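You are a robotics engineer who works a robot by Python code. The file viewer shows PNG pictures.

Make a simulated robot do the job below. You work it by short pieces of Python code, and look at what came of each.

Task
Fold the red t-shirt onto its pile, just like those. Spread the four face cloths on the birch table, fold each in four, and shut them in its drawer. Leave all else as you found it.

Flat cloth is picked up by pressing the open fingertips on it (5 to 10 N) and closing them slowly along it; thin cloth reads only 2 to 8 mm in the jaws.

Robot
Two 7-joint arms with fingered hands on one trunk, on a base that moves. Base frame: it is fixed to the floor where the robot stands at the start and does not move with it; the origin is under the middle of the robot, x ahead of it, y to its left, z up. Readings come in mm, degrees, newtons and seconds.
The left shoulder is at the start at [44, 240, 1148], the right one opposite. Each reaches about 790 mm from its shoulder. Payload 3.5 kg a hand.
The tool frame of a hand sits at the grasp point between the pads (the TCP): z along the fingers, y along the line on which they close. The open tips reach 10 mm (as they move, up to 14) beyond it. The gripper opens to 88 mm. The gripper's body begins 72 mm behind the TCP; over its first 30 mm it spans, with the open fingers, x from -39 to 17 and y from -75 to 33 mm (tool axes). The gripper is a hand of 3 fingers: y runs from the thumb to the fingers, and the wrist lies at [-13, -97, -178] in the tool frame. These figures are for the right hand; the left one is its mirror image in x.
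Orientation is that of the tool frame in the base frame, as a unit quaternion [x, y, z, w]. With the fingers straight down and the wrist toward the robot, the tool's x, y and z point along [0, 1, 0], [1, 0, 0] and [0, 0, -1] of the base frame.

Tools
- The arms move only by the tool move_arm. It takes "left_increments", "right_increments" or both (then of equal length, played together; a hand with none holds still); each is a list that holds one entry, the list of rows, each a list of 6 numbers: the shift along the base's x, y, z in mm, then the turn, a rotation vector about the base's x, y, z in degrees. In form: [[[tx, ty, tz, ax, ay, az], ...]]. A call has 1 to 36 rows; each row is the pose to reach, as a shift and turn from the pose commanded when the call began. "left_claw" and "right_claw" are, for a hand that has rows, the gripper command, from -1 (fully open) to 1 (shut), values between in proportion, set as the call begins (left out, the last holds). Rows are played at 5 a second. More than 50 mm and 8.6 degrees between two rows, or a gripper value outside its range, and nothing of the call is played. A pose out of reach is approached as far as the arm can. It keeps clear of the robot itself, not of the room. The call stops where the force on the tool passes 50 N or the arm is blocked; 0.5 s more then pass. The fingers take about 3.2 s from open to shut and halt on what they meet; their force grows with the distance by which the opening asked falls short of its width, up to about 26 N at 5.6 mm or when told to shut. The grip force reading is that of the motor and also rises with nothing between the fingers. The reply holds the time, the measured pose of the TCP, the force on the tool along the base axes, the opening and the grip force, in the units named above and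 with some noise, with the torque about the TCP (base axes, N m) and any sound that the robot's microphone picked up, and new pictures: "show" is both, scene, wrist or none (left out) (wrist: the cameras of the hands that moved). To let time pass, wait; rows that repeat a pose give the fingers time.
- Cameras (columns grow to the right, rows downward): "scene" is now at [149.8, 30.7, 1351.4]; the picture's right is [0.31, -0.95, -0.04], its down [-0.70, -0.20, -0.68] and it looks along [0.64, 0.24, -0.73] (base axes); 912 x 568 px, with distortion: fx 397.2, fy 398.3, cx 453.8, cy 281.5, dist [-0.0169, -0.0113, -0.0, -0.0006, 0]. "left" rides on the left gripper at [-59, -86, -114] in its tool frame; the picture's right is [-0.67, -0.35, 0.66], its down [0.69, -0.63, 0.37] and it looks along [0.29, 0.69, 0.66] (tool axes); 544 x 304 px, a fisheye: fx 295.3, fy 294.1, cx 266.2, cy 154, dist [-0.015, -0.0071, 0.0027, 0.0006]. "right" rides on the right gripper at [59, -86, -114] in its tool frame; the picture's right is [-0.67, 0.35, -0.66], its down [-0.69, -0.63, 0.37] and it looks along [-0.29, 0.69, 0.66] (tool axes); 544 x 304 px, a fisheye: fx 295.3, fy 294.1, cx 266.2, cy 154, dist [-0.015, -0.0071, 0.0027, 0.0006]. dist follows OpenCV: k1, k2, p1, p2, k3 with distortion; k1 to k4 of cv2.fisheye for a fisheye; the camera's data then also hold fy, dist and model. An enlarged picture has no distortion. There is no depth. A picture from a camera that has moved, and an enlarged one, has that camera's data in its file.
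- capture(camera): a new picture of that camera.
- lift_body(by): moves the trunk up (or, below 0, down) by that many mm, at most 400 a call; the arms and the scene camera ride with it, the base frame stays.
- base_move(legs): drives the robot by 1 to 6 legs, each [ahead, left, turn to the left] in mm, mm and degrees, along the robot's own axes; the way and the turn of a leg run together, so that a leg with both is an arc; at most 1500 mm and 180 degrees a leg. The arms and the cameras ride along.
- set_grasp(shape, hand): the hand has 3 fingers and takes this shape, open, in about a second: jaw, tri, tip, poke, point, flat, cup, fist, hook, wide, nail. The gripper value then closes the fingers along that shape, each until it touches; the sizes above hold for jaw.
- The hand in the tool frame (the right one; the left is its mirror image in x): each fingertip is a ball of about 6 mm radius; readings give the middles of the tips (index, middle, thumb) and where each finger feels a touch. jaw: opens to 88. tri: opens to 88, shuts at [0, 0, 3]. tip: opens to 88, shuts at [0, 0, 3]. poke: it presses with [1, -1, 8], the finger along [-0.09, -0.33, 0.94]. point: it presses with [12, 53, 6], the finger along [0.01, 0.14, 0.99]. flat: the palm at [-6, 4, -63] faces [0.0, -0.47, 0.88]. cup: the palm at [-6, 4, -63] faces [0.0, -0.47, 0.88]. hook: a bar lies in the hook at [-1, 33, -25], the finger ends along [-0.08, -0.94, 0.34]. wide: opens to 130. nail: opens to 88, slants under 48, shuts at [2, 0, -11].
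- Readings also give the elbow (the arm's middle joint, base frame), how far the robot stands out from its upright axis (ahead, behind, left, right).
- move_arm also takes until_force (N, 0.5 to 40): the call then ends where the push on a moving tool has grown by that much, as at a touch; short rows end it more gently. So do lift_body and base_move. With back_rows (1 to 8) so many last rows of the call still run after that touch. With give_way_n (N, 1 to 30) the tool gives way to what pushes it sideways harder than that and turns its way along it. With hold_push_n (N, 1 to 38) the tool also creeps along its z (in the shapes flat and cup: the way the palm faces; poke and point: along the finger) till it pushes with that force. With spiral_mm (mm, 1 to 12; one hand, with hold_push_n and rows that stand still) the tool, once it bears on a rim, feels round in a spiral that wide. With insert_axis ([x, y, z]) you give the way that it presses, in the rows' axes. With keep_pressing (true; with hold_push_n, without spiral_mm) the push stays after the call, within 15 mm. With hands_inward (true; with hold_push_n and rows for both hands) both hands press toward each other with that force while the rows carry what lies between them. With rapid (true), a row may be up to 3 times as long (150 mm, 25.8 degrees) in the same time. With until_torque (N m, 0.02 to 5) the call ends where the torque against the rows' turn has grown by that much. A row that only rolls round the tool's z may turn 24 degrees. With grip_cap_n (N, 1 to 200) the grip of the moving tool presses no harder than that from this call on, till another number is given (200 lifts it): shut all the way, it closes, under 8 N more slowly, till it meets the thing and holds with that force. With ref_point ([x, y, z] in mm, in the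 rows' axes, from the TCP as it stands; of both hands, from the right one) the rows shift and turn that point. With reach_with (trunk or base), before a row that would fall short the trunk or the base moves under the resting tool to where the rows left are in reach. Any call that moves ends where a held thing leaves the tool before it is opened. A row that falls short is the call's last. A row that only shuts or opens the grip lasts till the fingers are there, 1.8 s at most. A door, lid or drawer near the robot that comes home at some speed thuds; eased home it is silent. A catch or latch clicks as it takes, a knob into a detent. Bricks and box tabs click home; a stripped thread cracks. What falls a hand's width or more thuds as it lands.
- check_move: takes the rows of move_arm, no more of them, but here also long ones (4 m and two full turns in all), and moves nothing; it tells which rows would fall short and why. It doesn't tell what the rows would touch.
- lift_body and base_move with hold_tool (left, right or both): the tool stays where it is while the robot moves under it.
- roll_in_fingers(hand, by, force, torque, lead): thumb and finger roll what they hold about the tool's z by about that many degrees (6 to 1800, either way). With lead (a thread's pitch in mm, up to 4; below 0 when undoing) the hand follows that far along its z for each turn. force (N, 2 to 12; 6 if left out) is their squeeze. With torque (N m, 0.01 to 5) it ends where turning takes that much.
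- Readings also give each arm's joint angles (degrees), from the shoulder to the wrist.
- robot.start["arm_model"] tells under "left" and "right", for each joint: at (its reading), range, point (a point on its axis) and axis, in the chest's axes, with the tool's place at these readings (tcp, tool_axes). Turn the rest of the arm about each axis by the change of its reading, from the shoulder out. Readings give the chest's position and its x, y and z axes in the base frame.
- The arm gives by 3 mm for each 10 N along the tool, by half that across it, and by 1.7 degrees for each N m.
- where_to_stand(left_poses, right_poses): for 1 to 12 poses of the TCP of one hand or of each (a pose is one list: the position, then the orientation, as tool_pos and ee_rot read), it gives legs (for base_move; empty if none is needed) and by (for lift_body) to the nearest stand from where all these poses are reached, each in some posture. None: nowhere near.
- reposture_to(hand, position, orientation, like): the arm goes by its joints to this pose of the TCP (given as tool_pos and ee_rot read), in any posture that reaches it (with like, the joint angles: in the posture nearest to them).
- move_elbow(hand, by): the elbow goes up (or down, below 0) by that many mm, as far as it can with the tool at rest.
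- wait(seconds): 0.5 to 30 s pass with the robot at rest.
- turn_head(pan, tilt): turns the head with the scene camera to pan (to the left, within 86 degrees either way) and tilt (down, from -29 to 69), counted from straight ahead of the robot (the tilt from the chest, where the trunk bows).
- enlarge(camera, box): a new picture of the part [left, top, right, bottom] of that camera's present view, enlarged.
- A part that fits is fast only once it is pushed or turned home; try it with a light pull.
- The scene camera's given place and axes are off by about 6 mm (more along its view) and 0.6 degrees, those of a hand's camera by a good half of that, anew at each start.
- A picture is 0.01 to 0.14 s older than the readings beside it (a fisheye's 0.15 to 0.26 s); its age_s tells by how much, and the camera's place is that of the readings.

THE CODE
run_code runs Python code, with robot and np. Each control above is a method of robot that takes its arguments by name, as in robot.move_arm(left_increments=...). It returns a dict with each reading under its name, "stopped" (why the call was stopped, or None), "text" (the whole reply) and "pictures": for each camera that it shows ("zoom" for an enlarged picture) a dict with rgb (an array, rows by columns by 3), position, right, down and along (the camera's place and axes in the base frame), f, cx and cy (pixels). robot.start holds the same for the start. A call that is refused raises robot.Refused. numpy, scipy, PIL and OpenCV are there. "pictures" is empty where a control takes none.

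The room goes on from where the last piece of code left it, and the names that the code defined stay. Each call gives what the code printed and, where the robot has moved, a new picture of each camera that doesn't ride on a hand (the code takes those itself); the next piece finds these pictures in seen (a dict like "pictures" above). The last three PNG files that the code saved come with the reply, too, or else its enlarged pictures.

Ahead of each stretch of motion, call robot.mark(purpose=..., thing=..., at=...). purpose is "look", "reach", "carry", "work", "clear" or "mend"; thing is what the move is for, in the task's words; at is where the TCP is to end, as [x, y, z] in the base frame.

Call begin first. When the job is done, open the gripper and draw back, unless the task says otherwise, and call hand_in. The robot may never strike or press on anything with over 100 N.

Request:
begin()

```text
The code runs in /workdir/runs/start0.
time_s: 0.0
left_tool_pos: [368.8, 423.0, 919.4]
left_ee_rot: [0.708, 0.707, 0.0, -0.001]
left_contact_force: [0.0, 0.0, 0.0]
left_ft_torque: [0.0, 0.0, 0.0]
left_gripper_width: 87.8
left_finger_force: 0.0
left_shape: jaw
left_fingertips: [[-4.8, 48.7, 2.7], [8.3, 49.4, 2.7], [-0.6, -49.4, 0.9]]
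left_joint angles: [-23.2, 75.1, 25.8, 129.9, 80.6, -70.9, 49.8]
left_elbow: [0.0, 534.0, 1090.0]
right_tool_pos: [453.8, 5.2, 873.3]
right_ee_rot: [0.707, 0.707, -0.001, -0.001]
right_contact_force: [0.0, 0.0, 0.0]
right_ft_torque: [0.0, 0.0, 0.0]
right_gripper_width: 87.7
right_finger_force: 0.1
right_shape: jaw
right_fingertips: [[5.2, 49.2, 1.4], [-8.9, 50.6, 3.2], [-0.2, -50.7, 1.0]]
right_joint angles: [122.8, 22.0, -123.4, 111.4, -141.4, 63.2, -64.3]
right_elbow: [352.0, -188.0, 1278.0]
trunk travel left (down, up): [-226.0, 228.0]
robot x, y, heading: [0.3, 0.4, -0.1]
stands out: [520.0, 230.0, 600.0, 300.0]
chest position: [14.4, 2.0, 1149.3]
chest axes: [[0.9901, -0.0003, -0.1405], [0.0, 1.0, -0.0018], [0.1405, 0.0018, 0.9901]]
head pan, tilt: [18.3, 39.1]
at 0 s; pictures: scene
```

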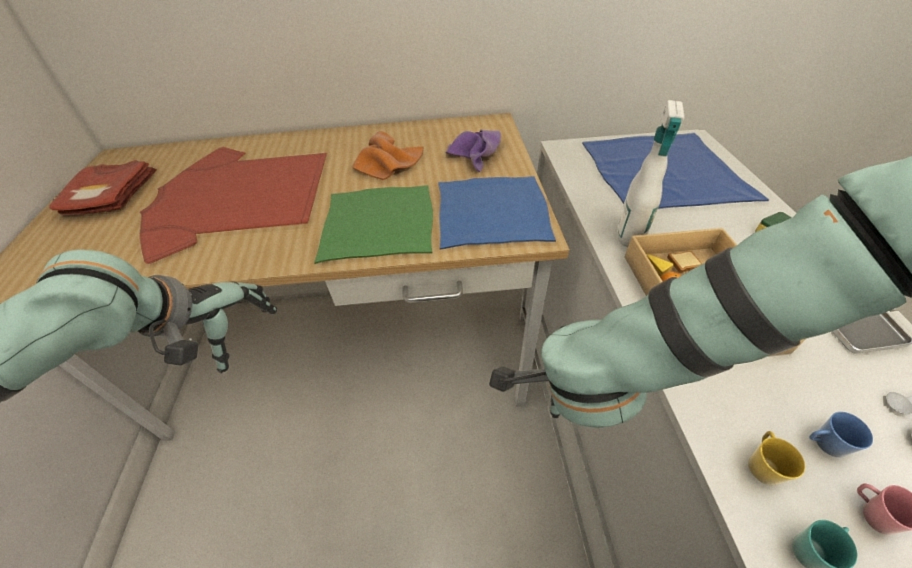

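```python
import numpy as np, cv2, json
from PIL import Image
print(robot.start.keys())
for k,v in robot.start.items():
    if k not in ('pictures','text'): print(k, v)
p=robot.start['pictures']['scene']
print({k:(v if k!='rgb' else v.shape) for k,v in p.items()})
r=robot.enlarge(camera='scene', box=[30,130,190,240])
print(r['text'])
r=robot.enlarge(camera='scene', box=[120,120,360,280])
r=robot.enlarge(camera='scene', box=[300,100,590,320])
print({k:(v if k!='rgb' else v.shape) for k,v in r['pictures']['zoom'].items()})
```

```text
dict_keys(['stopped', 'text', 'time_s', 'left_tool_pos', 'left_ee_rot', 'left_contact_force', 'left_ft_torque', 'left_gripper_width', 'left_finger_force', 'left_shape', 'left_fingertips', 'left_joint angles', 'left_elbow', 'right_tool_pos', 'right_ee_rot', 'right_contact_force', 'right_ft_torque', 'right_gripper_width', 'right_finger_force', 'right_shape', 'right_fingertips', 'right_joint angles', 'right_elbow', 'trunk travel left (down, up)', 'robot x, y, heading', 'stands out', 'chest position', 'chest axes', 'head pan, tilt', 'pictures', 'arm_model'])
stopped None
time_s 0.0
left_tool_pos [368.8, 423.0, 919.4]
left_ee_rot [0.708, 0.707, 0.0, -0.001]
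left_contact_force [0.0, 0.0, 0.0]
left_ft_torque [0.0, 0.0, 0.0]
left_gripper_width 87.8
left_finger_force 0.0
left_shape jaw
left_fingertips [[-4.8, 48.7, 2.7], [8.3, 49.4, 2.7], [-0.6, -49.4, 0.9]]
left_joint angles [-23.2, 75.1, 25.8, 129.9, 80.6, -70.9, 49.8]
left_elbow [0.0, 534.0, 1090.0]
right_tool_pos [453.8, 5.2, 873.3]
right_ee_rot [0.707, 0.707, -0.001, -0.001]
right_contact_force [0.0, 0.0, 0.0]
right_ft_torque [0.0, 0.0, 0.0]
right_gripper_width 87.7
right_finger_force 0.1
right_shape jaw
right_fingertips [[5.2, 49.2, 1.4], [-8.9, 50.6, 3.2], [-0.2, -50.7, 1.0]]
right_joint angles [122.8, 22.0, -123.4, 111.4, -141.4, 63.2, -64.3]
right_elbow [352.0, -188.0, 1278.0]
trunk travel left (down, up) [-226.0, 228.0]
robot x, y, heading [0.3, 0.4, -0.1]
stands out [520.0, 230.0, 600.0, 300.0]
chest position [14.4, 2.0, 1149.3]
chest axes [[0.9901, -0.0003, -0.1405], [0.0, 1.0, -0.0018], [0.1405, 0.0018, 0.9901]]
head pan, tilt [18.3, 39.1]
arm_model {'left': {'at': [-23.22, 75.13, 25.82, 129.88, 80.56, -70.9, 49.81], 'range': [[-66.0, 170.0], [-23.0, 147.0], [-147.0, 147.0], [2.0, 144.0], [-164.0, 164.0], [-164.0, 164.0], [-172.0, 172.0]], 'point': [[37.2, 171.0, 1.2], [29.3, 237.9, 2.9], [10.4, 324.1, -16.5], [-5.6, 531.7, -60.1], [88.4, 516.9, -47.3], [259.5, 431.7, -12.2], [298.5, 431.8, -51.0]], 'axis': [[0.0009, -0.9548, -0.2972], [0.9198, 0.1174, -0.3744], [0.209, -0.9541, 0.2143], [0.1018, -0.1968, -0.9752], [-0.8804, 0.4386, -0.1804], [-0.8215, -0.5576, -0.1189], [-0.7089, -0.003, 0.7053]], 'slides': [False, False, False, False, False, False, False], 'tcp': [380.6, 419.7, -174.6], 'tool_axes': [[0.0008, 1.0, 0.005], [0.9899, -0.0015, 0.1416], [0.1416, 0.0048, -0.9899]]}, 'right': {'at': [122.83, 22.0, -123.42, 111.43, -141.4, 63.2, -64.25], 'range': [[-66.0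, 170.0], [-23.0, 147.0], [-147.0, 147.0], [2.0, 144.0], [-164.0, 164.0], [-164.0, 164.0], [-172.0, 172.0]], 'point': [[37.3, -175.0, 0.6], [53.9, -233.4, 29.9], [129.5, -226.3, 78.9], [316.0, -190.4, 174.6], [344.9, -126.7, 108.9], [350.5, -11.0, -47.2], [389.4, -10.9, -86.0]], 'axis': [[-0.0004, -0.9559, 0.2938], [0.5441, -0.2468, -0.8019], [0.836, 0.0787, 0.543], [-0.4151, 0.738, 0.5321], [0.0286, 0.5951, -0.8031], [-0.196, -0.3736, -0.9066], [0.7085, 0.002, -0.7057]], 'slides': [False, False, False, False, False, False, False], 'tcp': [471.5, 2.1, -209.5], 'tool_axes': [[-0.0001, 1.0, 0.0028], [0.99, -0.0003, 0.1411], [0.1411, 0.0028, -0.99]]}}
{'position': array([ 149.8,   30.7, 1351.4]), 'right': array([ 0.3105, -0.9496, -0.0424]), 'down': array([-0.7018, -0.1989, -0.6841]), 'along': array([ 0.6412,  0.2422, -0.7282]), 'f': 397.2, 'cx': 453.8, 'cy': 281.5, 'fy': 398.3, 'dist': array([-0.0169, -0.0113, -0.    , -0.0006,  0.    ]), 'model': 'radial', 'age_s': 0.038, 'rgb': (568, 912, 3)}
4.91 times; it has an f, cx and cy of its own
{'position': array([ 149.8,   30.7, 1351.4]), 'right': array([ 0.3105, -0.9496, -0.0424]), 'down': array([-0.7018, -0.1989, -0.6841]), 'along': array([ 0.6412,  0.2422, -0.7282]), 'f': 1028.3, 'cx': 478.6, 'cy': 471.8, 'age_s': 0.038, 'rgb': (572, 912, 3)}
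at 0 s; pictures: 002_zoom.png, 003_zoom.png, 004_zoom.png
```

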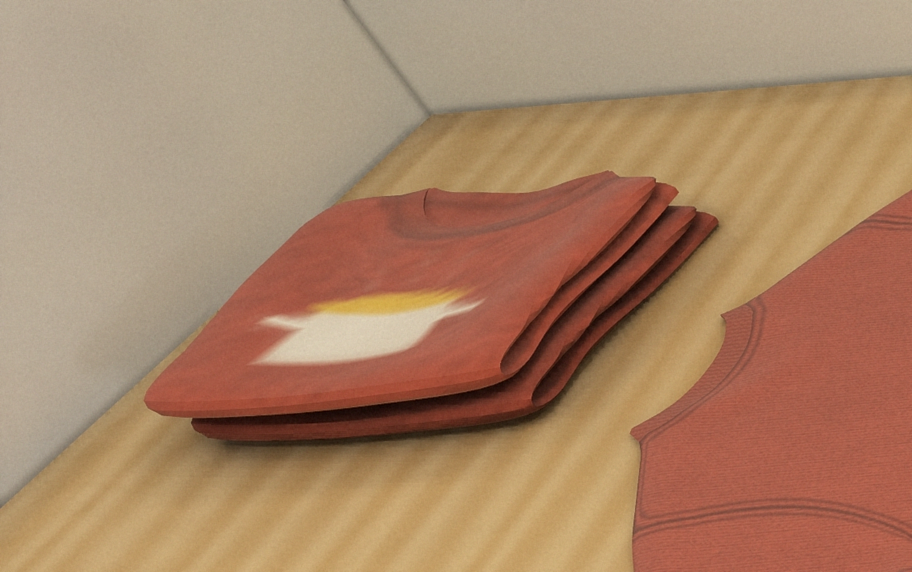

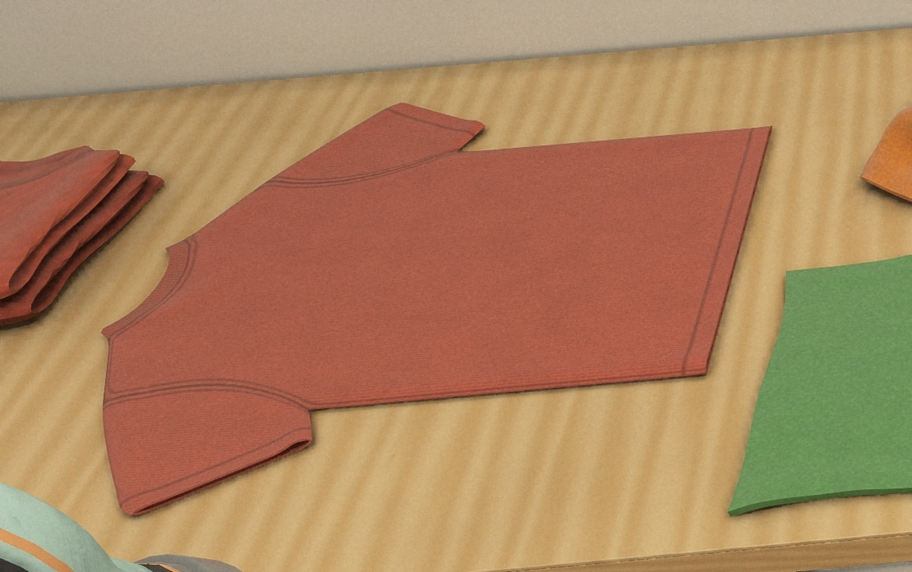

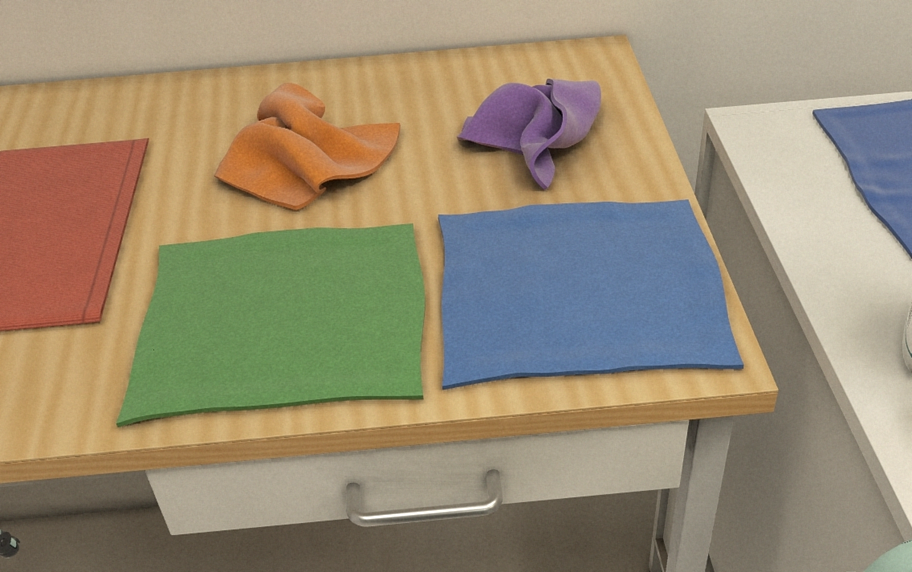

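```python
from scipy.spatial.transform import Rotation as Rot, Slerp
def Kof(p): return np.array([[p['f'],0,p['cx']],[0,p.get('fy',p['f']),p['cy']],[0,0,1.]])
def Rof(p): return np.stack([p['right'],p['down'],p['along']],1).astype(float)
def rays(p,uv):
    uv=np.array(uv,float).reshape(-1,1,2)
    if 'dist' in p and p.get('model')=='radial':
        n=cv2.undistortPoints(uv,Kof(p),np.array(p['dist'],float)).reshape(-1,2)
    elif 'dist' in p:
        n=cv2.fisheye.undistortPoints(uv,Kof(p),np.array(p['dist'],float)[:4]).reshape(-1,2)
    else:
        n=(uv.reshape(-1,2)-[p['cx'],p['cy']])/[p['f'],p.get('fy',p['f'])]
    d=np.c_[n,np.ones(len(n))]@Rof(p).T
    return d/np.linalg.norm(d,axis=1,keepdims=True)
def onz(p,uv,z):
    d=rays(p,uv); o=np.array(p['position'],float)
    t=(z-o[2])/d[:,2]
    return o+d*t[:,None]
def proj(p,P):
    P=np.array(P,float).reshape(-1,3)
    c=(P-np.array(p['position']))@Rof(p)
    zc=np.maximum(c[:,2],1e-6)
    x=c[:,0]/zc; y=c[:,1]/zc
    if 'dist' in p and p.get('model')=='radial':
        k1,k2,p1,p2,k3=p['dist']; r2=x*x+y*y
        bad=r2>3.2
        f=1+k1*r2+k2*r2**2+k3*r2**3
        x,y=x*f+2*p1*x*y+p2*(r2+2*x*x), y*f+p1*(r2+2*y*y)+2*p2*x*y
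        x[bad]=1e3
    elif 'dist' in p:
        k=p['dist']; r=np.hypot(c[:,0],c[:,1]); th=np.arctan2(r,c[:,2])
        thd=th*(1+k[0]*th**2+k[1]*th**4+k[2]*th**6+k[3]*th**8)
        x=c[:,0]/np.maximum(r,1e-9)*thd; y=c[:,1]/np.maximum(r,1e-9)*thd
    u=np.c_[x*p['f']+p['cx'],y*p.get('fy',p['f'])+p['cy']]
    u[c[:,2]<=0]=-1e4
    return u
def tri(obs):
    A=np.zeros((3,3));b=np.zeros(3);L=[]
    for p,uv in obs:
        d=rays(p,[uv])[0];o=np.array(p['position'],float);M=np.eye(3)-np.outer(d,d);A+=M;b+=M@o;L.append((M,o))
    X=np.linalg.solve(A,b)
    return X,[np.linalg.norm(M@(X-o)) for M,o in L]
P0=robot.start['pictures']['scene']
z=robot.enlarge(camera='scene', box=[470,230,600,430])['pictures']['zoom']
Zleg=z
print(onz(P0,[[521,404]],0))
for h in (700,750,800,850):
    print(h, onz(P0,[[568,250],[511,113],[103,148],[0,253],[270,277]],h).round())
```

```text
[[831.71110628  58.90352775   0.        ]]
700 [[ 896.   16.  700.]
 [1595.  309.  700.]
 [1011. 1707.  700.]
 [ 485. 1481.  700.]
 [ 619.  668.  700.]]
750 [[ 839.   17.  750.]
 [1484.  287.  750.]
 [ 945. 1578.  750.]
 [ 459. 1369.  750.]
 [ 583.  619.  750.]]
800 [[ 782.   18.  800.]
 [1373.  266.  800.]
 [ 879. 1449.  800.]
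 [ 434. 1258.  800.]
 [ 547.  570.  800.]]
850 [[ 724.   19.  850.]
 [1262.  245.  850.]
 [ 813. 1321.  850.]
 [ 408. 1147.  850.]
 [ 511.  521.  850.]]
at 0 s; pictures: 005_zoom.png
```

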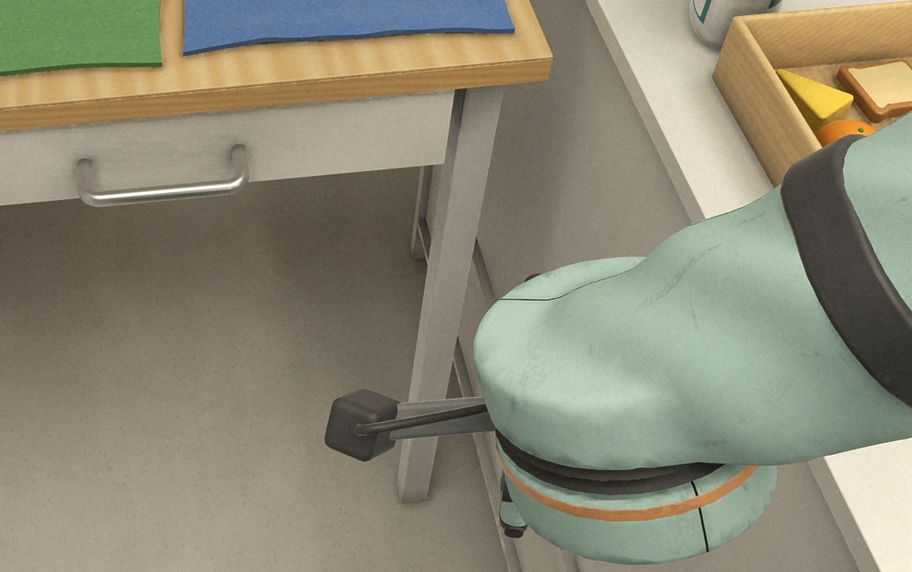

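```python
b=onz(Zleg,[[428,500],[402,502]],0); print(b)
# height of the top of the leg
for bb,uv in zip(b,[[503,88],[466,90]]):
    d=rays(Zleg,[uv])[0]; o=Zleg['position']
    t=np.dot(bb[:2]-o[:2],d[:2])/np.dot(d[:2],d[:2]); print(o+t*d)
def topview(p,z,c,ang,w,h,s=1.0,grid=100):
    # c centre (x,y); ang: direction (deg) of 'up' in picture; w,h in mm
    a=np.radians(ang); up=np.array([np.cos(a),np.sin(a)]); rt=np.array([np.sin(a),-np.cos(a)])
    W,H=int(w*s),int(h*s)
    uu,vv=np.meshgrid((np.arange(W)-W/2)/s,(H/2-np.arange(H))/s)
    XY=np.array(c)+uu[...,None]*rt+vv[...,None]*up
    P=np.concatenate([XY,np.full((H,W,1),z)],2).reshape(-1,3)
    m=proj(p,P).reshape(H,W,2).astype(np.float32)
    return cv2.remap(p['rgb'],m[...,0],m[...,1],cv2.INTER_CUBIC)
im=topview(P0,750,(800,700),23,2000,1200,0.6)
Image.fromarray(im).save('top.png')
```

```text
[[831.16981921  42.62687568   0.        ]
 [819.09035824  73.15598421   0.        ]]
[831.07067308  46.81764581 716.49060143]
[819.00914755  74.39963161 718.33614581]
at 0 s; pictures: top.png
```

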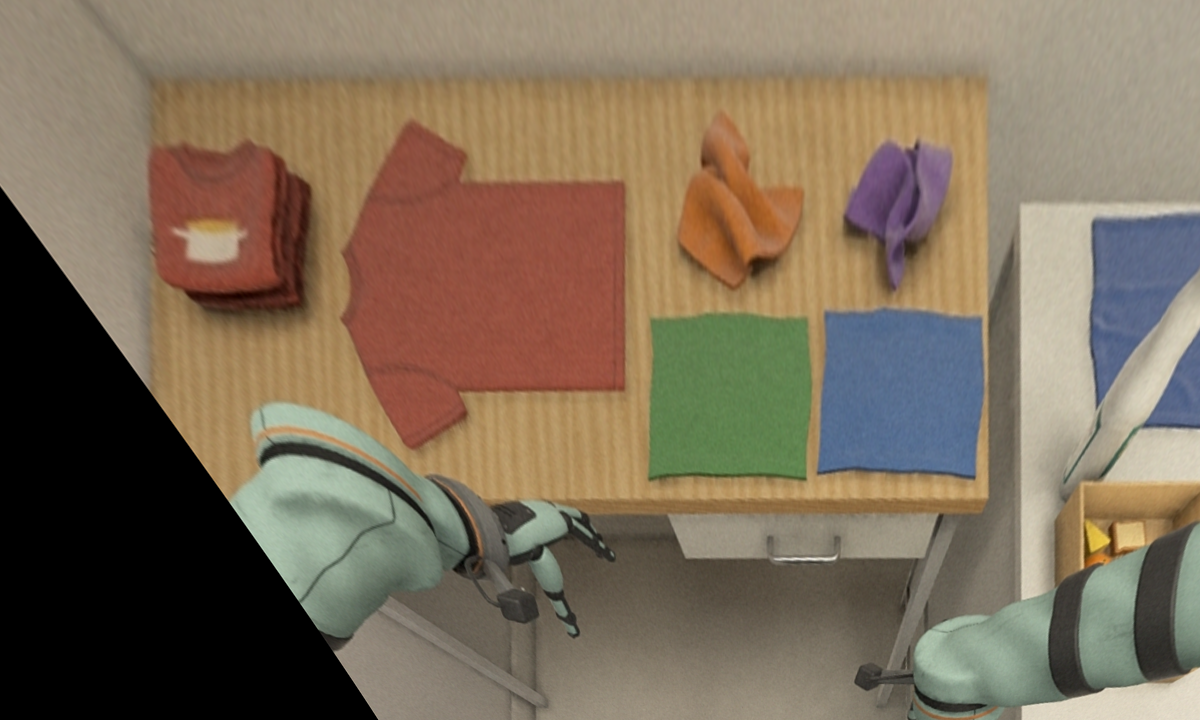

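```python
ZT=750.
zz=robot.enlarge(camera='scene', box=[440,90,600,280])['pictures']['zoom']
# table edges from start picture
fe=onz(P0,[[568,250],[270,277]],ZT); print(fe)
TH=np.radians(23.0)
A_=np.array([np.cos(TH),np.sin(TH),0]); B_=np.array([-np.sin(TH),np.cos(TH),0]); O_=np.array([839.,17.,0])
RT=np.stack([A_,B_,[0,0,1]],1)
def W(t): return O_+np.array(t,float)@RT.T
def T(w): return (np.array(w,float)-O_)@RT
print('robot',T([0,0,0]))
AM=robot.start['arm_model']
def fk(h,q):
    m=AM[h]; R=np.eye(3); t=np.zeros(3); pts=[];axs=[]
    for i in range(7):
        p=np.array(m['point'][i]); ax=np.array(m['axis'][i]); ax=ax/np.linalg.norm(ax)
        pts.append(R@p+t); axs.append(R@ax)
        Ri=Rot.from_rotvec(ax*np.radians(q[i]-m['at'][i])).as_matrix()
        t=t+R@(p-Ri@p); R=R@Ri
    return R@np.array(m['tcp'])+t, R@np.array(m['tool_axes']).T, np.array(pts), np.array(axs)
def chest(r): return np.array(r['chest position']), np.array(r['chest axes']).T
cp,cR=chest(robot.start)
for h in ('left','right'):
    p,R,pts,axs=fk(h,robot.start[h+'_joint angles']); print(h,cp+cR@p,(cp+pts@cR.T).round())
RD=np.array([[0,1,0],[1,0,0],[0,0,-1.]]).T
def Rz(d): return Rot.from_euler('z',d,degrees=True).as_matrix()
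def Rtool(yaw=0,pitch=0,roll=0):
    # in table frame; pitch>0: fingers point forward (away from wrist side); roll about table a-axis
    return RT@Rz(yaw)@Rot.from_euler('y',-pitch,degrees=True).as_matrix()@Rot.from_euler('x',roll,degrees=True).as_matrix()@RD
def pose(t,yaw=0,pitch=0,roll=0): return list(W(t))+list(Rot.from_matrix(Rtool(yaw,pitch,roll)).as_quat())
r=robot.where_to_stand(left_poses=[pose([600,950,755]),pose([110,950,755])],right_poses=[pose([510,630,755]),pose([190,630,755])])
print(r)
```

```text
[[838.89866728  16.98935228 750.        ]
 [583.19524946 618.87114551 750.        ]]
robot [-778.94600123  312.17483429    0.        ]
left [366.61986033 420.94265576 922.11969768] [[  51.  173. 1145.]
 [  44.  240. 1148.]
 [  22.  326. 1131.]
 [   0.  534. 1089.]
 [  95.  519. 1089.]
 [ 270.  434. 1100.]
 [ 303.  433. 1056.]]
right [451.85263179   3.677852   875.54986774] [[  51. -173. 1145.]
 [  72. -231. 1172.]
 [ 154. -224. 1210.]
 [ 352. -188. 1278.]
 [ 371. -125. 1209.]
 [ 355.   -9. 1053.]
 [ 388.   -9. 1009.]]
{'stopped': None, 'text': 'legs: None\nby: None', 'legs': None, 'by': None, 'pictures': {}}
at 0 s; pictures: scene, 006_zoom.png
```

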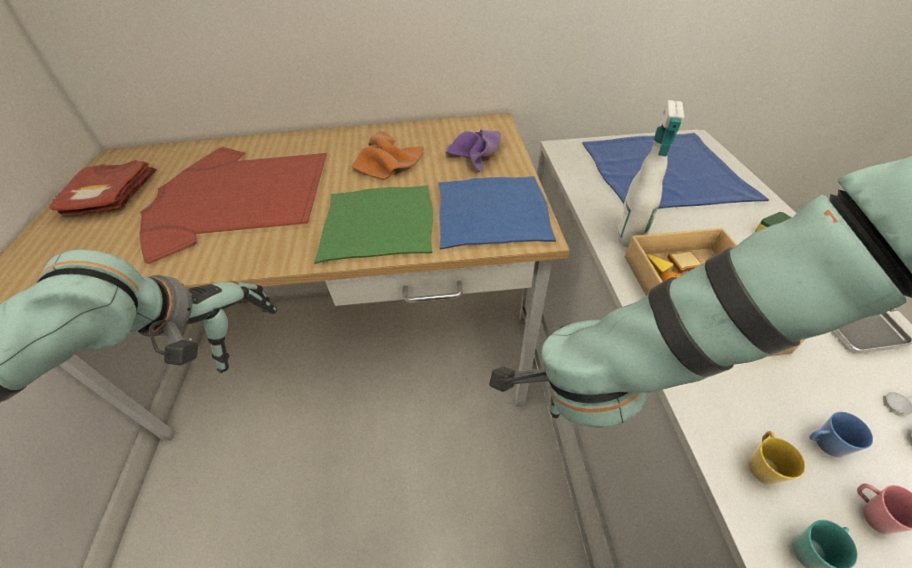

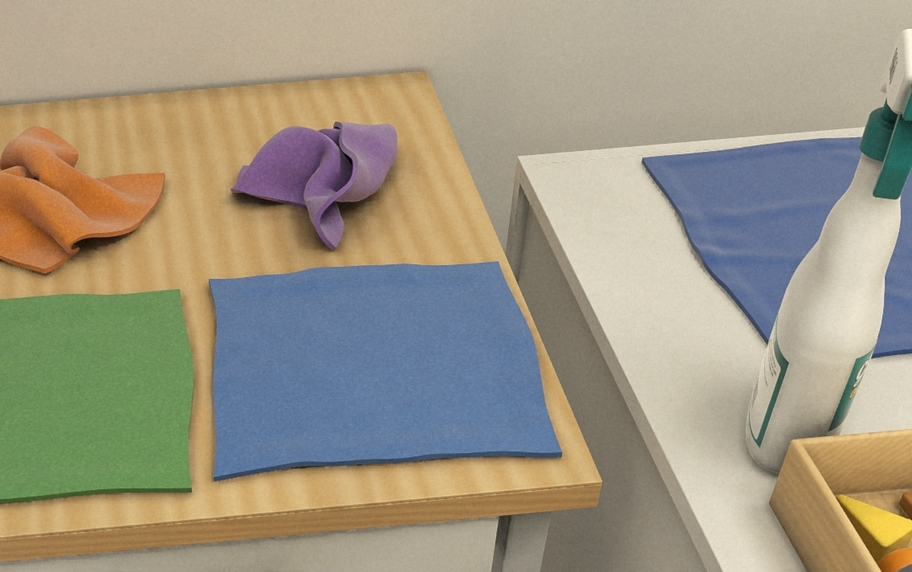

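```python
def stand(L=None,R=None,r0=None):
    kw={}
    if L: kw['left_poses']=L
    if R: kw['right_poses']=R
    r=robot.where_to_stand(**kw)
    if not r['legs']: return r['legs'],r['by']
    x,y,hd=(r0 or robot.start)['robot x, y, heading']
    for l in r['legs']:
        h=np.radians(hd); x+=l[0]*np.cos(h)-l[1]*np.sin(h); y+=l[0]*np.sin(h)+l[1]*np.cos(h); hd+=l[2]
    return r['legs'],r['by'],T([x,y,0]).round(),hd-23
for a in (200,300,400,500,550,600):
    print(a,stand([pose([a,950,755])],[pose([min(a,510),630,755])]))
print(stand([pose([600,950,755],0,25)],[pose([510,630,755],0,25)]))
print(robot.check_move(left_increments=[[[300,-100,-165,0,0,0]]])['text'])
print(robot.check_move(left_increments=[[[400,-150,-165,0,0,0]]])['text'])
print(robot.check_move(left_increments=[[[500,-150,-165,0,0,0]]])['text'])
print(robot.check_move(left_increments=[[[600,-150,-165,0,0,0]]])['text'])
```

```text
200 ([[375.0, 450.0, 0.0]], -100.0, array([-257.,  579.,    0.]), -23.1)
300 ([[300.0, 450.0, 0.0], [0.0, 0.0, 15.0]], -200.0, array([-326.,  609.,    0.]), -8.1)
400 ([[375.0, 525.0, 0.0], [0.0, 0.0, 15.0]], -200.0, array([-228.,  648.,    0.]), -8.1)
500 ([[450.0, 675.0, 0.0], [0.0, 0.0, 15.0]], -100.0, array([-100.,  757.,    0.]), -8.1)
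550 ([[450.0, 675.0, 0.0], [0.0, 0.0, 15.0]], -100.0, array([-100.,  757.,    0.]), -8.1)
600 ([[450.0, 675.0, 0.0], [0.0, 0.0, 15.0]], -100.0, array([-100.,  757.,    0.]), -8.1)
([[450.0, 675.0, 0.0], [0.0, 0.0, 15.0]], -100.0, array([-100.,  757.,    0.]), -8.1)
every row is in reach
left fingertips at the last pose, as now bent (base frame): [[717.0, 317.0, 754.0], [718.0, 331.0, 753.0], [618.0, 322.0, 755.0]]
left hand would fall short: row 1 (row 1: the arm is stretched; short by 56.0 mm and 0.0 degrees; the last pose is in reach with the trunk moved by -150.0 mm; with reach_with the robot looks for a place from which the rows are in reach)
left fingertips at the last pose, as now bent (base frame): [[817.0, 267.0, 754.0], [818.0, 281.0, 753.0], [718.0, 272.0, 755.0]]
left hand would fall short: row 1 (row 1: the arm is stretched; short by 156.0 mm and 0.0 degrees; no clear posture reaches the last pose from here; it does with the base 100.0 mm ahead and 0.0 to the left and the trunk moved by -150.0; with reach_with the robot looks for a place from which the rows are in reach)
left fingertips at the last pose, as now bent (base frame): [[917.0, 267.0, 754.0], [918.0, 281.0, 753.0], [818.0, 272.0, 755.0]]
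left hand would fall short: row 1 (row 1: the arm is stretched; short by 256.0 mm and 0.0 degrees; no clear posture reaches the last pose from here; it does with the base 200.0 mm ahead and 0.0 to the left and the trunk moved by -150.0; with reach_with the robot looks for a place from which the rows are in reach)
left fingertips at the last pose, as now bent (base frame): [[1017.0, 267.0, 754.0], [1018.0, 281.0, 753.0], [918.0, 272.0, 755.0]]
at 0 s; pictures: scene
```

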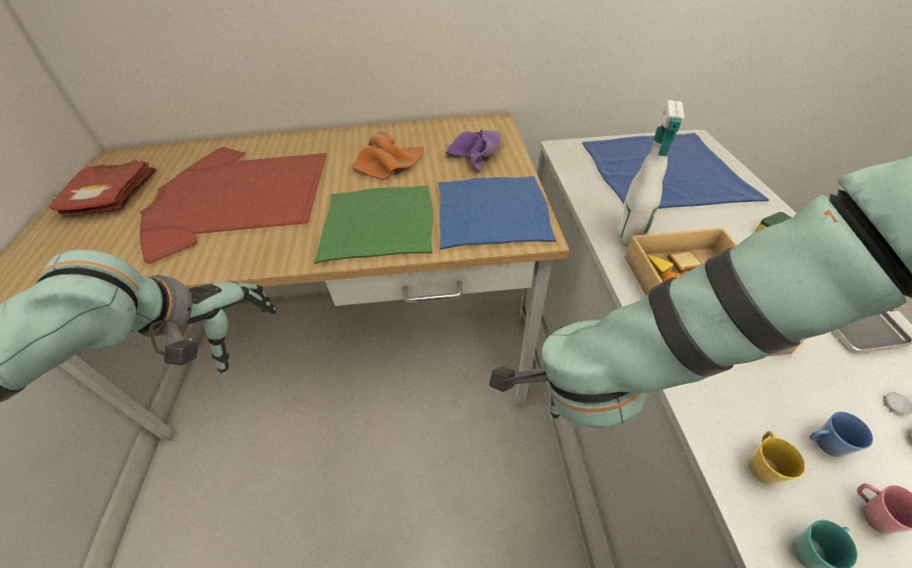

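```python
for a in (620,650,700,750,800,900,1000):
    print(a,stand([pose([a,950,755])]))
from scipy.optimize import least_squares
def ik(h,pw,Rw,cp,cR,q0,elb=None,we=0.02,wq=0.02):
    m=AM[h]; lo=np.array(m['range'])[:,0]+2; hi=np.array(m['range'])[:,1]-2
    pc=cR.T@(np.array(pw)-cp); Rc=cR.T@Rw; q0=np.clip(np.array(q0,float),lo+.1,hi-.1)
    def f(q):
        p,R,pts,_=fk(h,q)
        e=[p-pc,Rot.from_matrix(R@Rc.T).as_rotvec()*300,wq*(q-q0)]
        if elb is not None: e.append(we*(cp+cR@pts[3]-elb))
        return np.concatenate(e)
    s=least_squares(f,q0,bounds=(lo,hi))
    p,R,pts,_=fk(h,s.x)
    return s.x,np.linalg.norm(p-pc),np.degrees(np.linalg.norm(Rot.from_matrix(R@Rc.T).as_rotvec())),cp+pts@cR.T
rng=np.random.default_rng(0)
def allsol(h,pw,Rw,cp,cR,n=30):
    m=np.array(AM[h]['range']); out=[]
    for i in range(n):
        q,e,er,pts=ik(h,pw,Rw,cp,cR,rng.uniform(m[:,0],m[:,1]),wq=0.002)
        if e<1 and er<0.5: out.append((q,pts))
    out.sort(key=lambda x:x[1][3][2]); return out
for pw in ([370,200,920],[550,200,760]):
    print(pw)
    for q,pts in allsol('left',pw,RD,cp,cR,24): print(q.round(),pts[3].round())
```

```text
620 ([[450.0, 600.0, 0.0], [0.0, 0.0, -15.0]], -100.0, array([-129.,  688.,    0.]), -38.1)
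650 ([[450.0, 600.0, 0.0], [0.0, 0.0, -15.0]], -100.0, array([-129.,  688.,    0.]), -38.1)
700 ([[450.0, 600.0, 0.0], [0.0, 0.0, -15.0]], -100.0, array([-129.,  688.,    0.]), -38.1)
750 (None, None)
800 (None, None)
900 (None, None)
1000 (None, None)
[370, 200, 920]
[ -61.  143.   55.  142. -159.   69.  -86.] [ 232.  436. 1274.]
[-61. 143.  54. 142.  59. -69. 132.] [ 232.  435. 1275.]
[550, 200, 760]
[ 27.  -6.  10.  93.  19. -87.  22.] [175. 202. 868.]
[ 26.  11.  -7.  93. 159.  87. 170.] [182. 281. 872.]
[ 33. -21.  29.  94. 140.  82. 136.] [182. 129. 891.]
[ 41.  43. -46.  94.  45. -75.  75.] [241. 405. 966.]
[ 52.  50. -63.  95.  47. -68.  86.] [ 269.  419. 1015.]
[ 59.  53. -74.  95.  47. -64.  92.] [ 285.  420. 1043.]
[ 72.  54. -93.  95.  47. -57. 103.] [ 311.  410. 1091.]
[  80.   53. -105.   95.   45.  -52.  111.] [ 326.  397. 1118.]
[  82.   52. -108.   95.   45.  -51.  113.] [ 330.  392. 1125.]
[  84.   52. -110.   95. -162.   50.  -92.] [ 332.  389. 1129.]
[  92.   48. -122.   95. -162.   45.  -80.] [ 346.  366. 1156.]
[  92.   48. -122.   95. -162.   45.  -80.] [ 346.  366. 1156.]
at 0 s; pictures: scene
```

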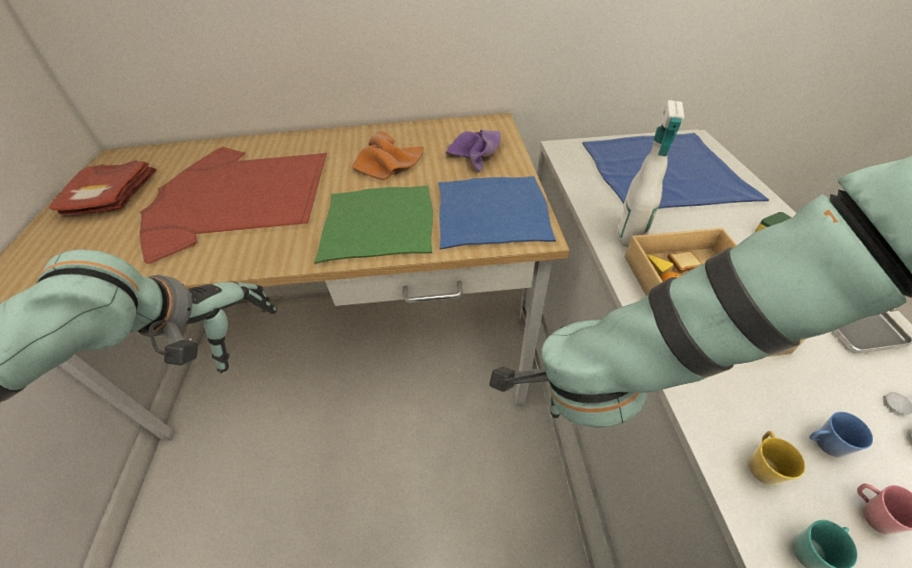

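```python
robot.mark(purpose='look',thing='the floor on the way to the birch table',at=[369,423,919])
r=robot.turn_head(pan=40,tilt=69)
P1=r['pictures']['scene']; print(r['text'])
```

```text
time_s: 1.4
left_tool_pos: [369.3, 422.6, 919.6]
left_ee_rot: [0.708, 0.707, -0.001, -0.001]
left_contact_force: [-0.3, -0.1, 0.1]
left_ft_torque: [-0.02, 0.08, 0.09]
left_gripper_width: 87.8
left_finger_force: 0.1
left_shape: jaw
left_fingertips: [[-4.8, 48.7, 2.7], [8.3, 49.4, 2.7], [-0.6, -49.4, 0.9]]
left_joint angles: [-23.1, 75.3, 25.7, 129.8, 80.7, -70.9, 49.9]
left_elbow: [1.0, 534.0, 1090.0]
right_tool_pos: [454.1, 4.9, 872.9]
right_ee_rot: [0.707, 0.707, -0.002, -0.001]
right_contact_force: [0.1, -0.1, -0.3]
right_ft_torque: [0.11, 0.02, -0.05]
right_gripper_width: 87.7
right_finger_force: 0.0
right_shape: jaw
right_fingertips: [[5.2, 49.2, 1.4], [-8.9, 50.6, 3.2], [-0.2, -50.7, 1.0]]
right_joint angles: [122.8, 22.0, -123.5, 111.3, -141.3, 63.1, -64.4]
right_elbow: [352.0, -188.0, 1278.0]
trunk travel left (down, up): [-226.0, 228.0]
robot x, y, heading: [0.3, 0.4, -0.1]
stands out: [520.0, 230.0, 600.0, 300.0]
chest position: [14.4, 2.1, 1149.3]
chest axes: [[0.9901, -0.0003, -0.1405], [0.0, 1.0, -0.0018], [0.1405, 0.0018, 0.9901]]
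head pan, tilt: [40.1, 68.7]
at 1 s; pictures: scene
```

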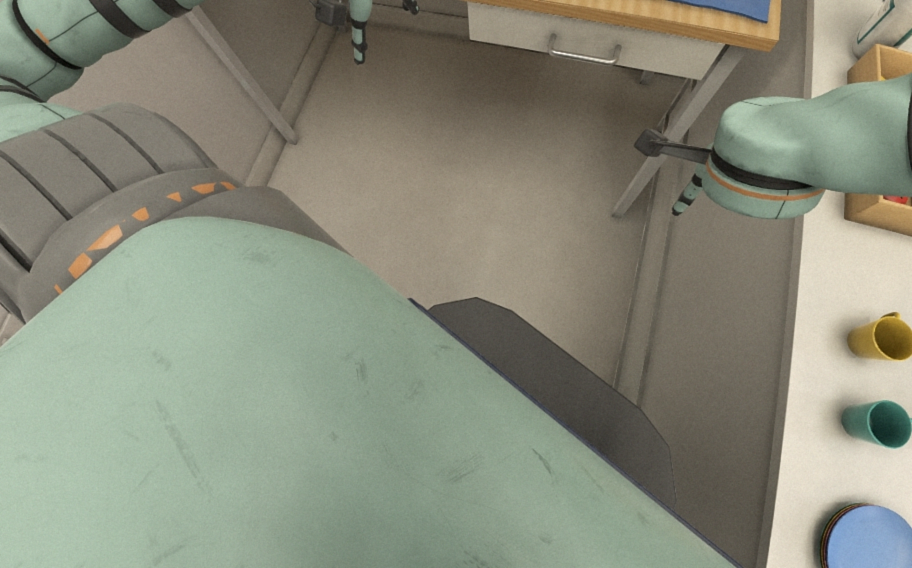

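```python
print({k:(v if k!='rgb' else v.shape) for k,v in P1.items()})
for h in (150,250,350): print(h,onz(P1,[[432,306],[476,297],[513,310],[641,406],[668,446],[676,500]],h).round())
print('legs',T(onz(P1,[[292,141],[618,216]],0)).round(), T(onz(P0,[[167,438],[521,404]],0)).round())
print('skirting',T(onz(P1,[[270,186],[340,30]],0)).round(), T(onz(P0,[[113,560],[190,380]],0)).round())
print('white table edge',T(onz(P1,[[806,130],[776,560]],750)).round())
print('chest front', [onz(P1,[[410,297],[740,562]],h).round() for h in (900,1000,1100)])
```

```text
{'position': array([ 103.5,   39.8, 1318.4]), 'right': array([ 0.6373, -0.7655, -0.0891]), 'down': array([-0.757 , -0.6001, -0.2585]), 'along': array([ 0.1444,  0.2322, -0.9619]), 'f': 397.2, 'cx': 453.8, 'cy': 281.5, 'fy': 398.3, 'dist': array([-0.0169, -0.0113, -0.    , -0.0006,  0.    ]), 'model': 'radial', 'age_s': 0.02, 'rgb': (568, 912, 3)}
150 [[ 179.  325.  150.]
 [ 284.  238.  150.]
 [ 321.  128.  150.]
 [ 328. -305.  150.]
 [ 287. -416.  150.]
 [ 189. -503.  150.]]
250 [[ 173.  300.  250.]
 [ 268.  221.  250.]
 [ 303.  120.  250.]
 [ 309. -275.  250.]
 [ 272. -377.  250.]
 [ 182. -457.  250.]]
350 [[ 166.  276.  350.]
 [ 253.  204.  350.]
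 [ 284.  113.  350.]
 [ 290. -246.  350.]
 [ 256. -338.  350.]
 [ 175. -410.  350.]]
legs [[  22. 1318.    0.]
 [  17.   38.    0.]] [[   9. 1311.    0.]
 [  10.   41.    0.]]
skirting [[-185. 1326.    0.]
 [ 588. 1329.    0.]] [[-364. 1338.    0.]
 [ 242. 1311.    0.]]
white table edge [[-155.  -62.  750.]
 [-766.  -79.  750.]]
chest front [array([[ 123.,  167.,  900.],
       [ 127., -227.,  900.]]), array([[ 118.,  137., 1000.],
       [ 121., -163., 1000.]]), array([[ 114.,  106., 1100.],
       [ 116.,  -99., 1100.]])]
at 1 s; pictures: none, as the robot has not moved
```

```python
r0=r
cp,cR=chest(r)
def handpts(h):
    s=1 if h=='right' else -1
    return np.array([[0,0,0],[0,57,9],[0,-57,9],[s*59,-86,-114],[s*75,-100,-125],[0,-75,-72],[0,33,-72],[-13*s,-97,-178]],float)
for tgt in ([380,-330,930],[400,-300,930]):
    q,e,er,pts=ik('right',tgt,RD,cp,cR,[0,65,0,125,60,-70,60])
    print(q.round(),e,er,pts[3].round())
    qa=np.array(r['right_joint angles'])
    for t in np.linspace(0,1,11):
        p,R,pts,_=fk('right',qa+(q-qa)*t)
        hp=cp+(p+handpts('right')@R.T)@cR.T
        print(round(t,1),(cp+cR@p).round(),'minz',hp[:,2].min().round(),'elbow',(cp+cR@pts[3]).round(),(cR@R[:,2]).round(2))
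```

```text
[ -0.  80.   3. 140.  75. -84.  76.] 0.004505044555750937 0.0008227155264656516 [  72. -537. 1090.]
0.0 [452.   3. 875.] minz 866.0 elbow [ 352. -188. 1278.] [ 0. -0. -1.]
0.1 [345.  64. 860.] minz 821.0 elbow [ 370. -232. 1227.] [-0.43  0.45 -0.78]
0.2 [289. 121. 917.] minz 861.0 elbow [ 373. -277. 1176.] [-0.48  0.83 -0.28]
0.3 [ 302.  145. 1002.] minz 949.0 elbow [ 361. -323. 1128.] [-0.15  0.97  0.18]
0.4 [ 367.  120. 1070.] minz 1023.0 elbow [ 335. -368. 1086.] [0.36 0.86 0.37]
0.5 [ 446.   51. 1095.] minz 1001.0 elbow [ 297. -411. 1054.] [0.78 0.58 0.24]
0.6 [ 505.  -43. 1078.] minz 985.0 elbow [ 251. -449. 1035.] [ 0.95  0.29 -0.09]
0.7 [ 523. -142. 1036.] minz 988.0 elbow [ 201. -481. 1029.] [ 0.88  0.07 -0.47]
0.8 [ 502. -227.  989.] minz 952.0 elbow [ 152. -507. 1038.] [ 0.64 -0.02 -0.77]
0.9 [ 450. -290.  951.] minz 925.0 elbow [ 107. -526. 1059.] [ 0.32 -0.03 -0.95]
1.0 [ 380. -330.  930.] minz 921.0 elbow [  72. -537. 1090.] [ 0.  0. -1.]
[ 15.  75.  -9. 139.  76. -93.  83.] 0.008132468673311187 0.001682717386802527 [ 115. -526. 1066.]
0.0 [452.   3. 875.] minz 866.0 elbow [ 352. -188. 1278.] [ 0. -0. -1.]
0.1 [349.  62. 861.] minz 823.0 elbow [ 368. -227. 1234.] [-0.42  0.44 -0.79]
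0.2 [290. 121. 915.] minz 859.0 elbow [ 373. -268. 1189.] [-0.49  0.82 -0.31]
0.3 [297. 151. 999.] minz 946.0 elbow [ 366. -310. 1146.] [-0.17  0.97  0.15]
0.4 [ 356.  137. 1070.] minz 1024.0 elbow [ 348. -351. 1108.] [0.33 0.88 0.36]
0.5 [ 435.   80. 1101.] minz 1010.0 elbow [ 320. -391. 1076.] [0.75 0.61 0.24]
0.6 [ 498.   -4. 1089.] minz 996.0 elbow [ 283. -427. 1053.] [ 0.94  0.32 -0.08]
0.7 [ 525.  -97. 1049.] minz 999.0 elbow [ 241. -460. 1040.] [ 0.88  0.1  -0.47]
0.8 [ 512. -181.  999.] minz 962.0 elbow [ 197. -488. 1038.] [ 0.64 -0.   -0.77]
0.9 [ 467. -250.  956.] minz 930.0 elbow [ 154. -510. 1047.] [ 0.32 -0.02 -0.95]
1.0 [ 400. -300.  930.] minz 921.0 elbow [ 115. -526. 1066.] [ 0.  0. -1.]
at 1 s; pictures: none, as the robot has not moved
```

```python
S={'r':r}
def upd(r):
    if 'left_tool_pos' in r: S['r']=r
    return r
def brief(r,hands=('left','right')):
    print('t',r['time_s'],'stopped',r['stopped'])
    for h in hands:
        print(h,'T',T(r[h+'_tool_pos']).round(1),'F',(np.array(r[h+'_contact_force'])@RT).round(1),'w',r[h+'_gripper_width'],'gf',r[h+'_finger_force'],'q',np.round(r[h+'_joint angles']),'elb',T(r[h+'_elbow']).round())
    x,y,hd=r['robot x, y, heading']; print('base',T([x,y,0]).round(),round(hd-np.degrees(TH),1),'chest',T(r['chest position']).round(),'out',r['stands out'])
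def leg_to(a,b,hd):
    x,y,h=S['r']['robot x, y, heading']; d=W([a,b,0])[:2]-[x,y]; dth=hd+np.degrees(TH)-h
    v=(Rz(-h-dth/2)@[d[0],d[1],0])[:2]/np.sinc(np.radians(dth/2)/np.pi)
    return [float(v[0]),float(v[1]),float(dth)]
robot.mark(purpose='reach',thing='the red t-shirt',at=list(W([125,945,900])))
upd(robot.turn_head(pan=12,tilt=44))
l=leg_to(-340,700,0); print(l)
r=upd(robot.base_move(legs=[l])); brief(r)
```

```text
[354.42813796493067, 470.707977254748, 23.1]
t 6.5 stopped None
left T [  22.8 1121.5  918.8] F [ 0.3 -0.8  0.7] w 87.8 gf 0.1 q [-23.  75.  26. 130.  81. -71.  50.] elb [-346. 1232. 1090.]
right T [106.8 703.7 873.1] F [ 0.5 -0.1 -1.1] w 87.7 gf 0.1 q [ 123.   22. -123.  111. -141.   63.  -64.] elb [   5.  510. 1278.]
base [-345.  698.    0.] -0.1 chest [-332.  701. 1149.] out [520.0, 260.0, 610.0, 300.0]
at 6 s; pictures: scene
```

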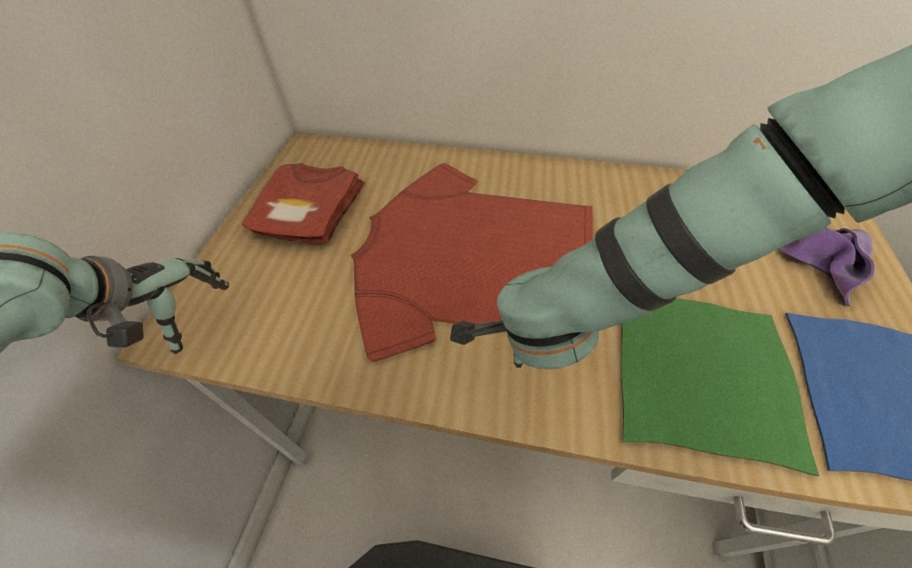

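```python
P2=r['pictures']['scene']
Z2a=robot.enlarge(camera='scene', box=[220,140,390,260])['pictures']['zoom']
Z2b=robot.enlarge(camera='scene', box=[330,150,620,370])['pictures']['zoom']
obs={'sleeve near tip':((145,263),(370,361)),'sleeve far tip':((224,148),(445,163)),'hem far':((326,153),(592,206)),'green nl':((315,262),(624,443)),'green nr':((433,252),(818,474)),'blue fl':((439,182),(786,313)),'table fl':((103,148),(296,132)),'collar near':((140,212),(352,256))}
for k,(u0,u2) in obs.items():
    X,e=tri([(P0,u0),(P2,u2)]); print(k,T(X).round(),np.round(e,1))
```

```text
sleeve near tip [ 45. 922. 786.] [4. 4.]
sleeve far tip [572. 919. 776.] [4. 4.]
hem far [465. 585. 786.] [4.6 4.6]
green nl [ -5. 543. 788.] [2. 2.]
green nr [ -0. 295. 784.] [3.6 3.6]
blue fl [259. 267. 786.] [2.2 2.2]
table fl [ 625. 1324.  789.] [2.2 2.2]
collar near [ 249. 1029.  783.] [3.6 3.6]
at 6 s; pictures: 034_zoom.png, 035_zoom.png
```

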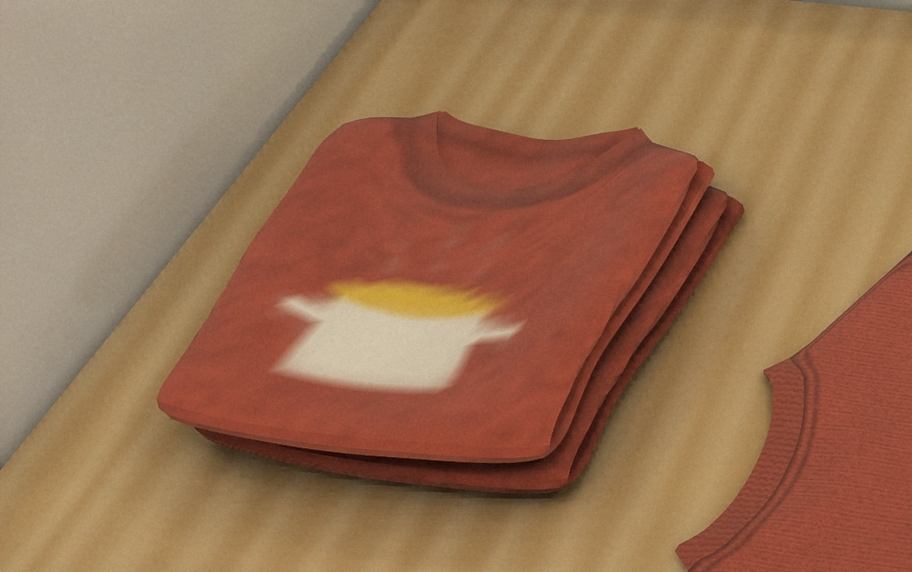

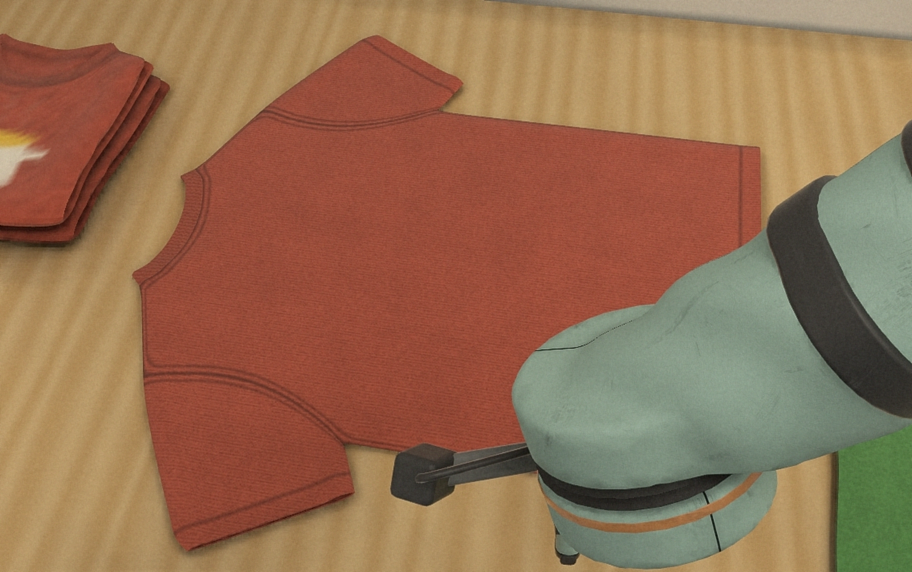

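```python
ZT=782.
def tv(p,z,a0,a1,b0,b1,s=1.5,grid=50,marks=(),name=None):
    # top view in table frame: up = +a, left = +b
    Wd,H=int((b1-b0)*s),int((a1-a0)*s)
    bb,aa=np.meshgrid(b1-(np.arange(Wd)+.5)/s,a1-(np.arange(H)+.5)/s)
    P=W(np.stack([aa,bb,np.full_like(aa,z)],-1).reshape(-1,3))
    m=proj(p,P).reshape(H,Wd,2).astype(np.float32)
    im=cv2.remap(np.ascontiguousarray(p['rgb']),m[...,0],m[...,1],cv2.INTER_CUBIC)
    if grid:
        ov=im.copy()
        for a in np.arange(np.ceil(a0/grid)*grid,a1,grid):
            y=int((a1-a)*s); cv2.line(ov,(0,y),(Wd,y),(255,255,255),1)
        for b in np.arange(np.ceil(b0/grid)*grid,b1,grid):
            x=int((b1-b)*s); cv2.line(ov,(x,0),(x,H),(255,255,255),1)
        im=cv2.addWeighted(ov,.3,im,.7,0)
        for a in np.arange(np.ceil(a0/grid)*grid,a1,grid):
            cv2.putText(im,str(int(a)),(2,int((a1-a)*s)-2),0,.42,(0,0,0),1,cv2.LINE_AA)
        for b in np.arange(np.ceil(b0/grid)*grid,b1,grid):
            cv2.putText(im,str(int(b)),(int((b1-b)*s)+2,12),0,.42,(0,0,0),1,cv2.LINE_AA)
    for a,b in marks: cv2.circle(im,(int((b1-b)*s),int((a1-a)*s)),4,(0,255,255),1,cv2.LINE_AA)
    if name: Image.fromarray(im).save(name)
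    return im
def tips(r,h):
    R=Rot.from_quat(r[h+'_ee_rot']).as_matrix()
    return np.array(r[h+'_tool_pos'])+np.array(r[h+'_fingertips'])@R.T
Zt=robot.enlarge(camera='scene', box=[140,250,260,370])['pictures']['zoom']
im=Zt['rgb'].copy()
for u in proj(Zt,tips(r,'left')): cv2.circle(im,(int(u[0]),int(u[1])),3,(255,0,0),-1); print(u)
Image.fromarray(im).save('tips.png')
tv(P0,ZT+3,-80,700,480,1400,1.1,name='t0.png');tv(P2,ZT+3,-80,700,480,1400,1.1,name='t2.png');
```

```text
[583.11724898 139.18061966]
[545.3538594  131.00694606]
[361.94722943 416.02242585]
at 6 s; pictures: tips.png, t0.png, t2.png
```

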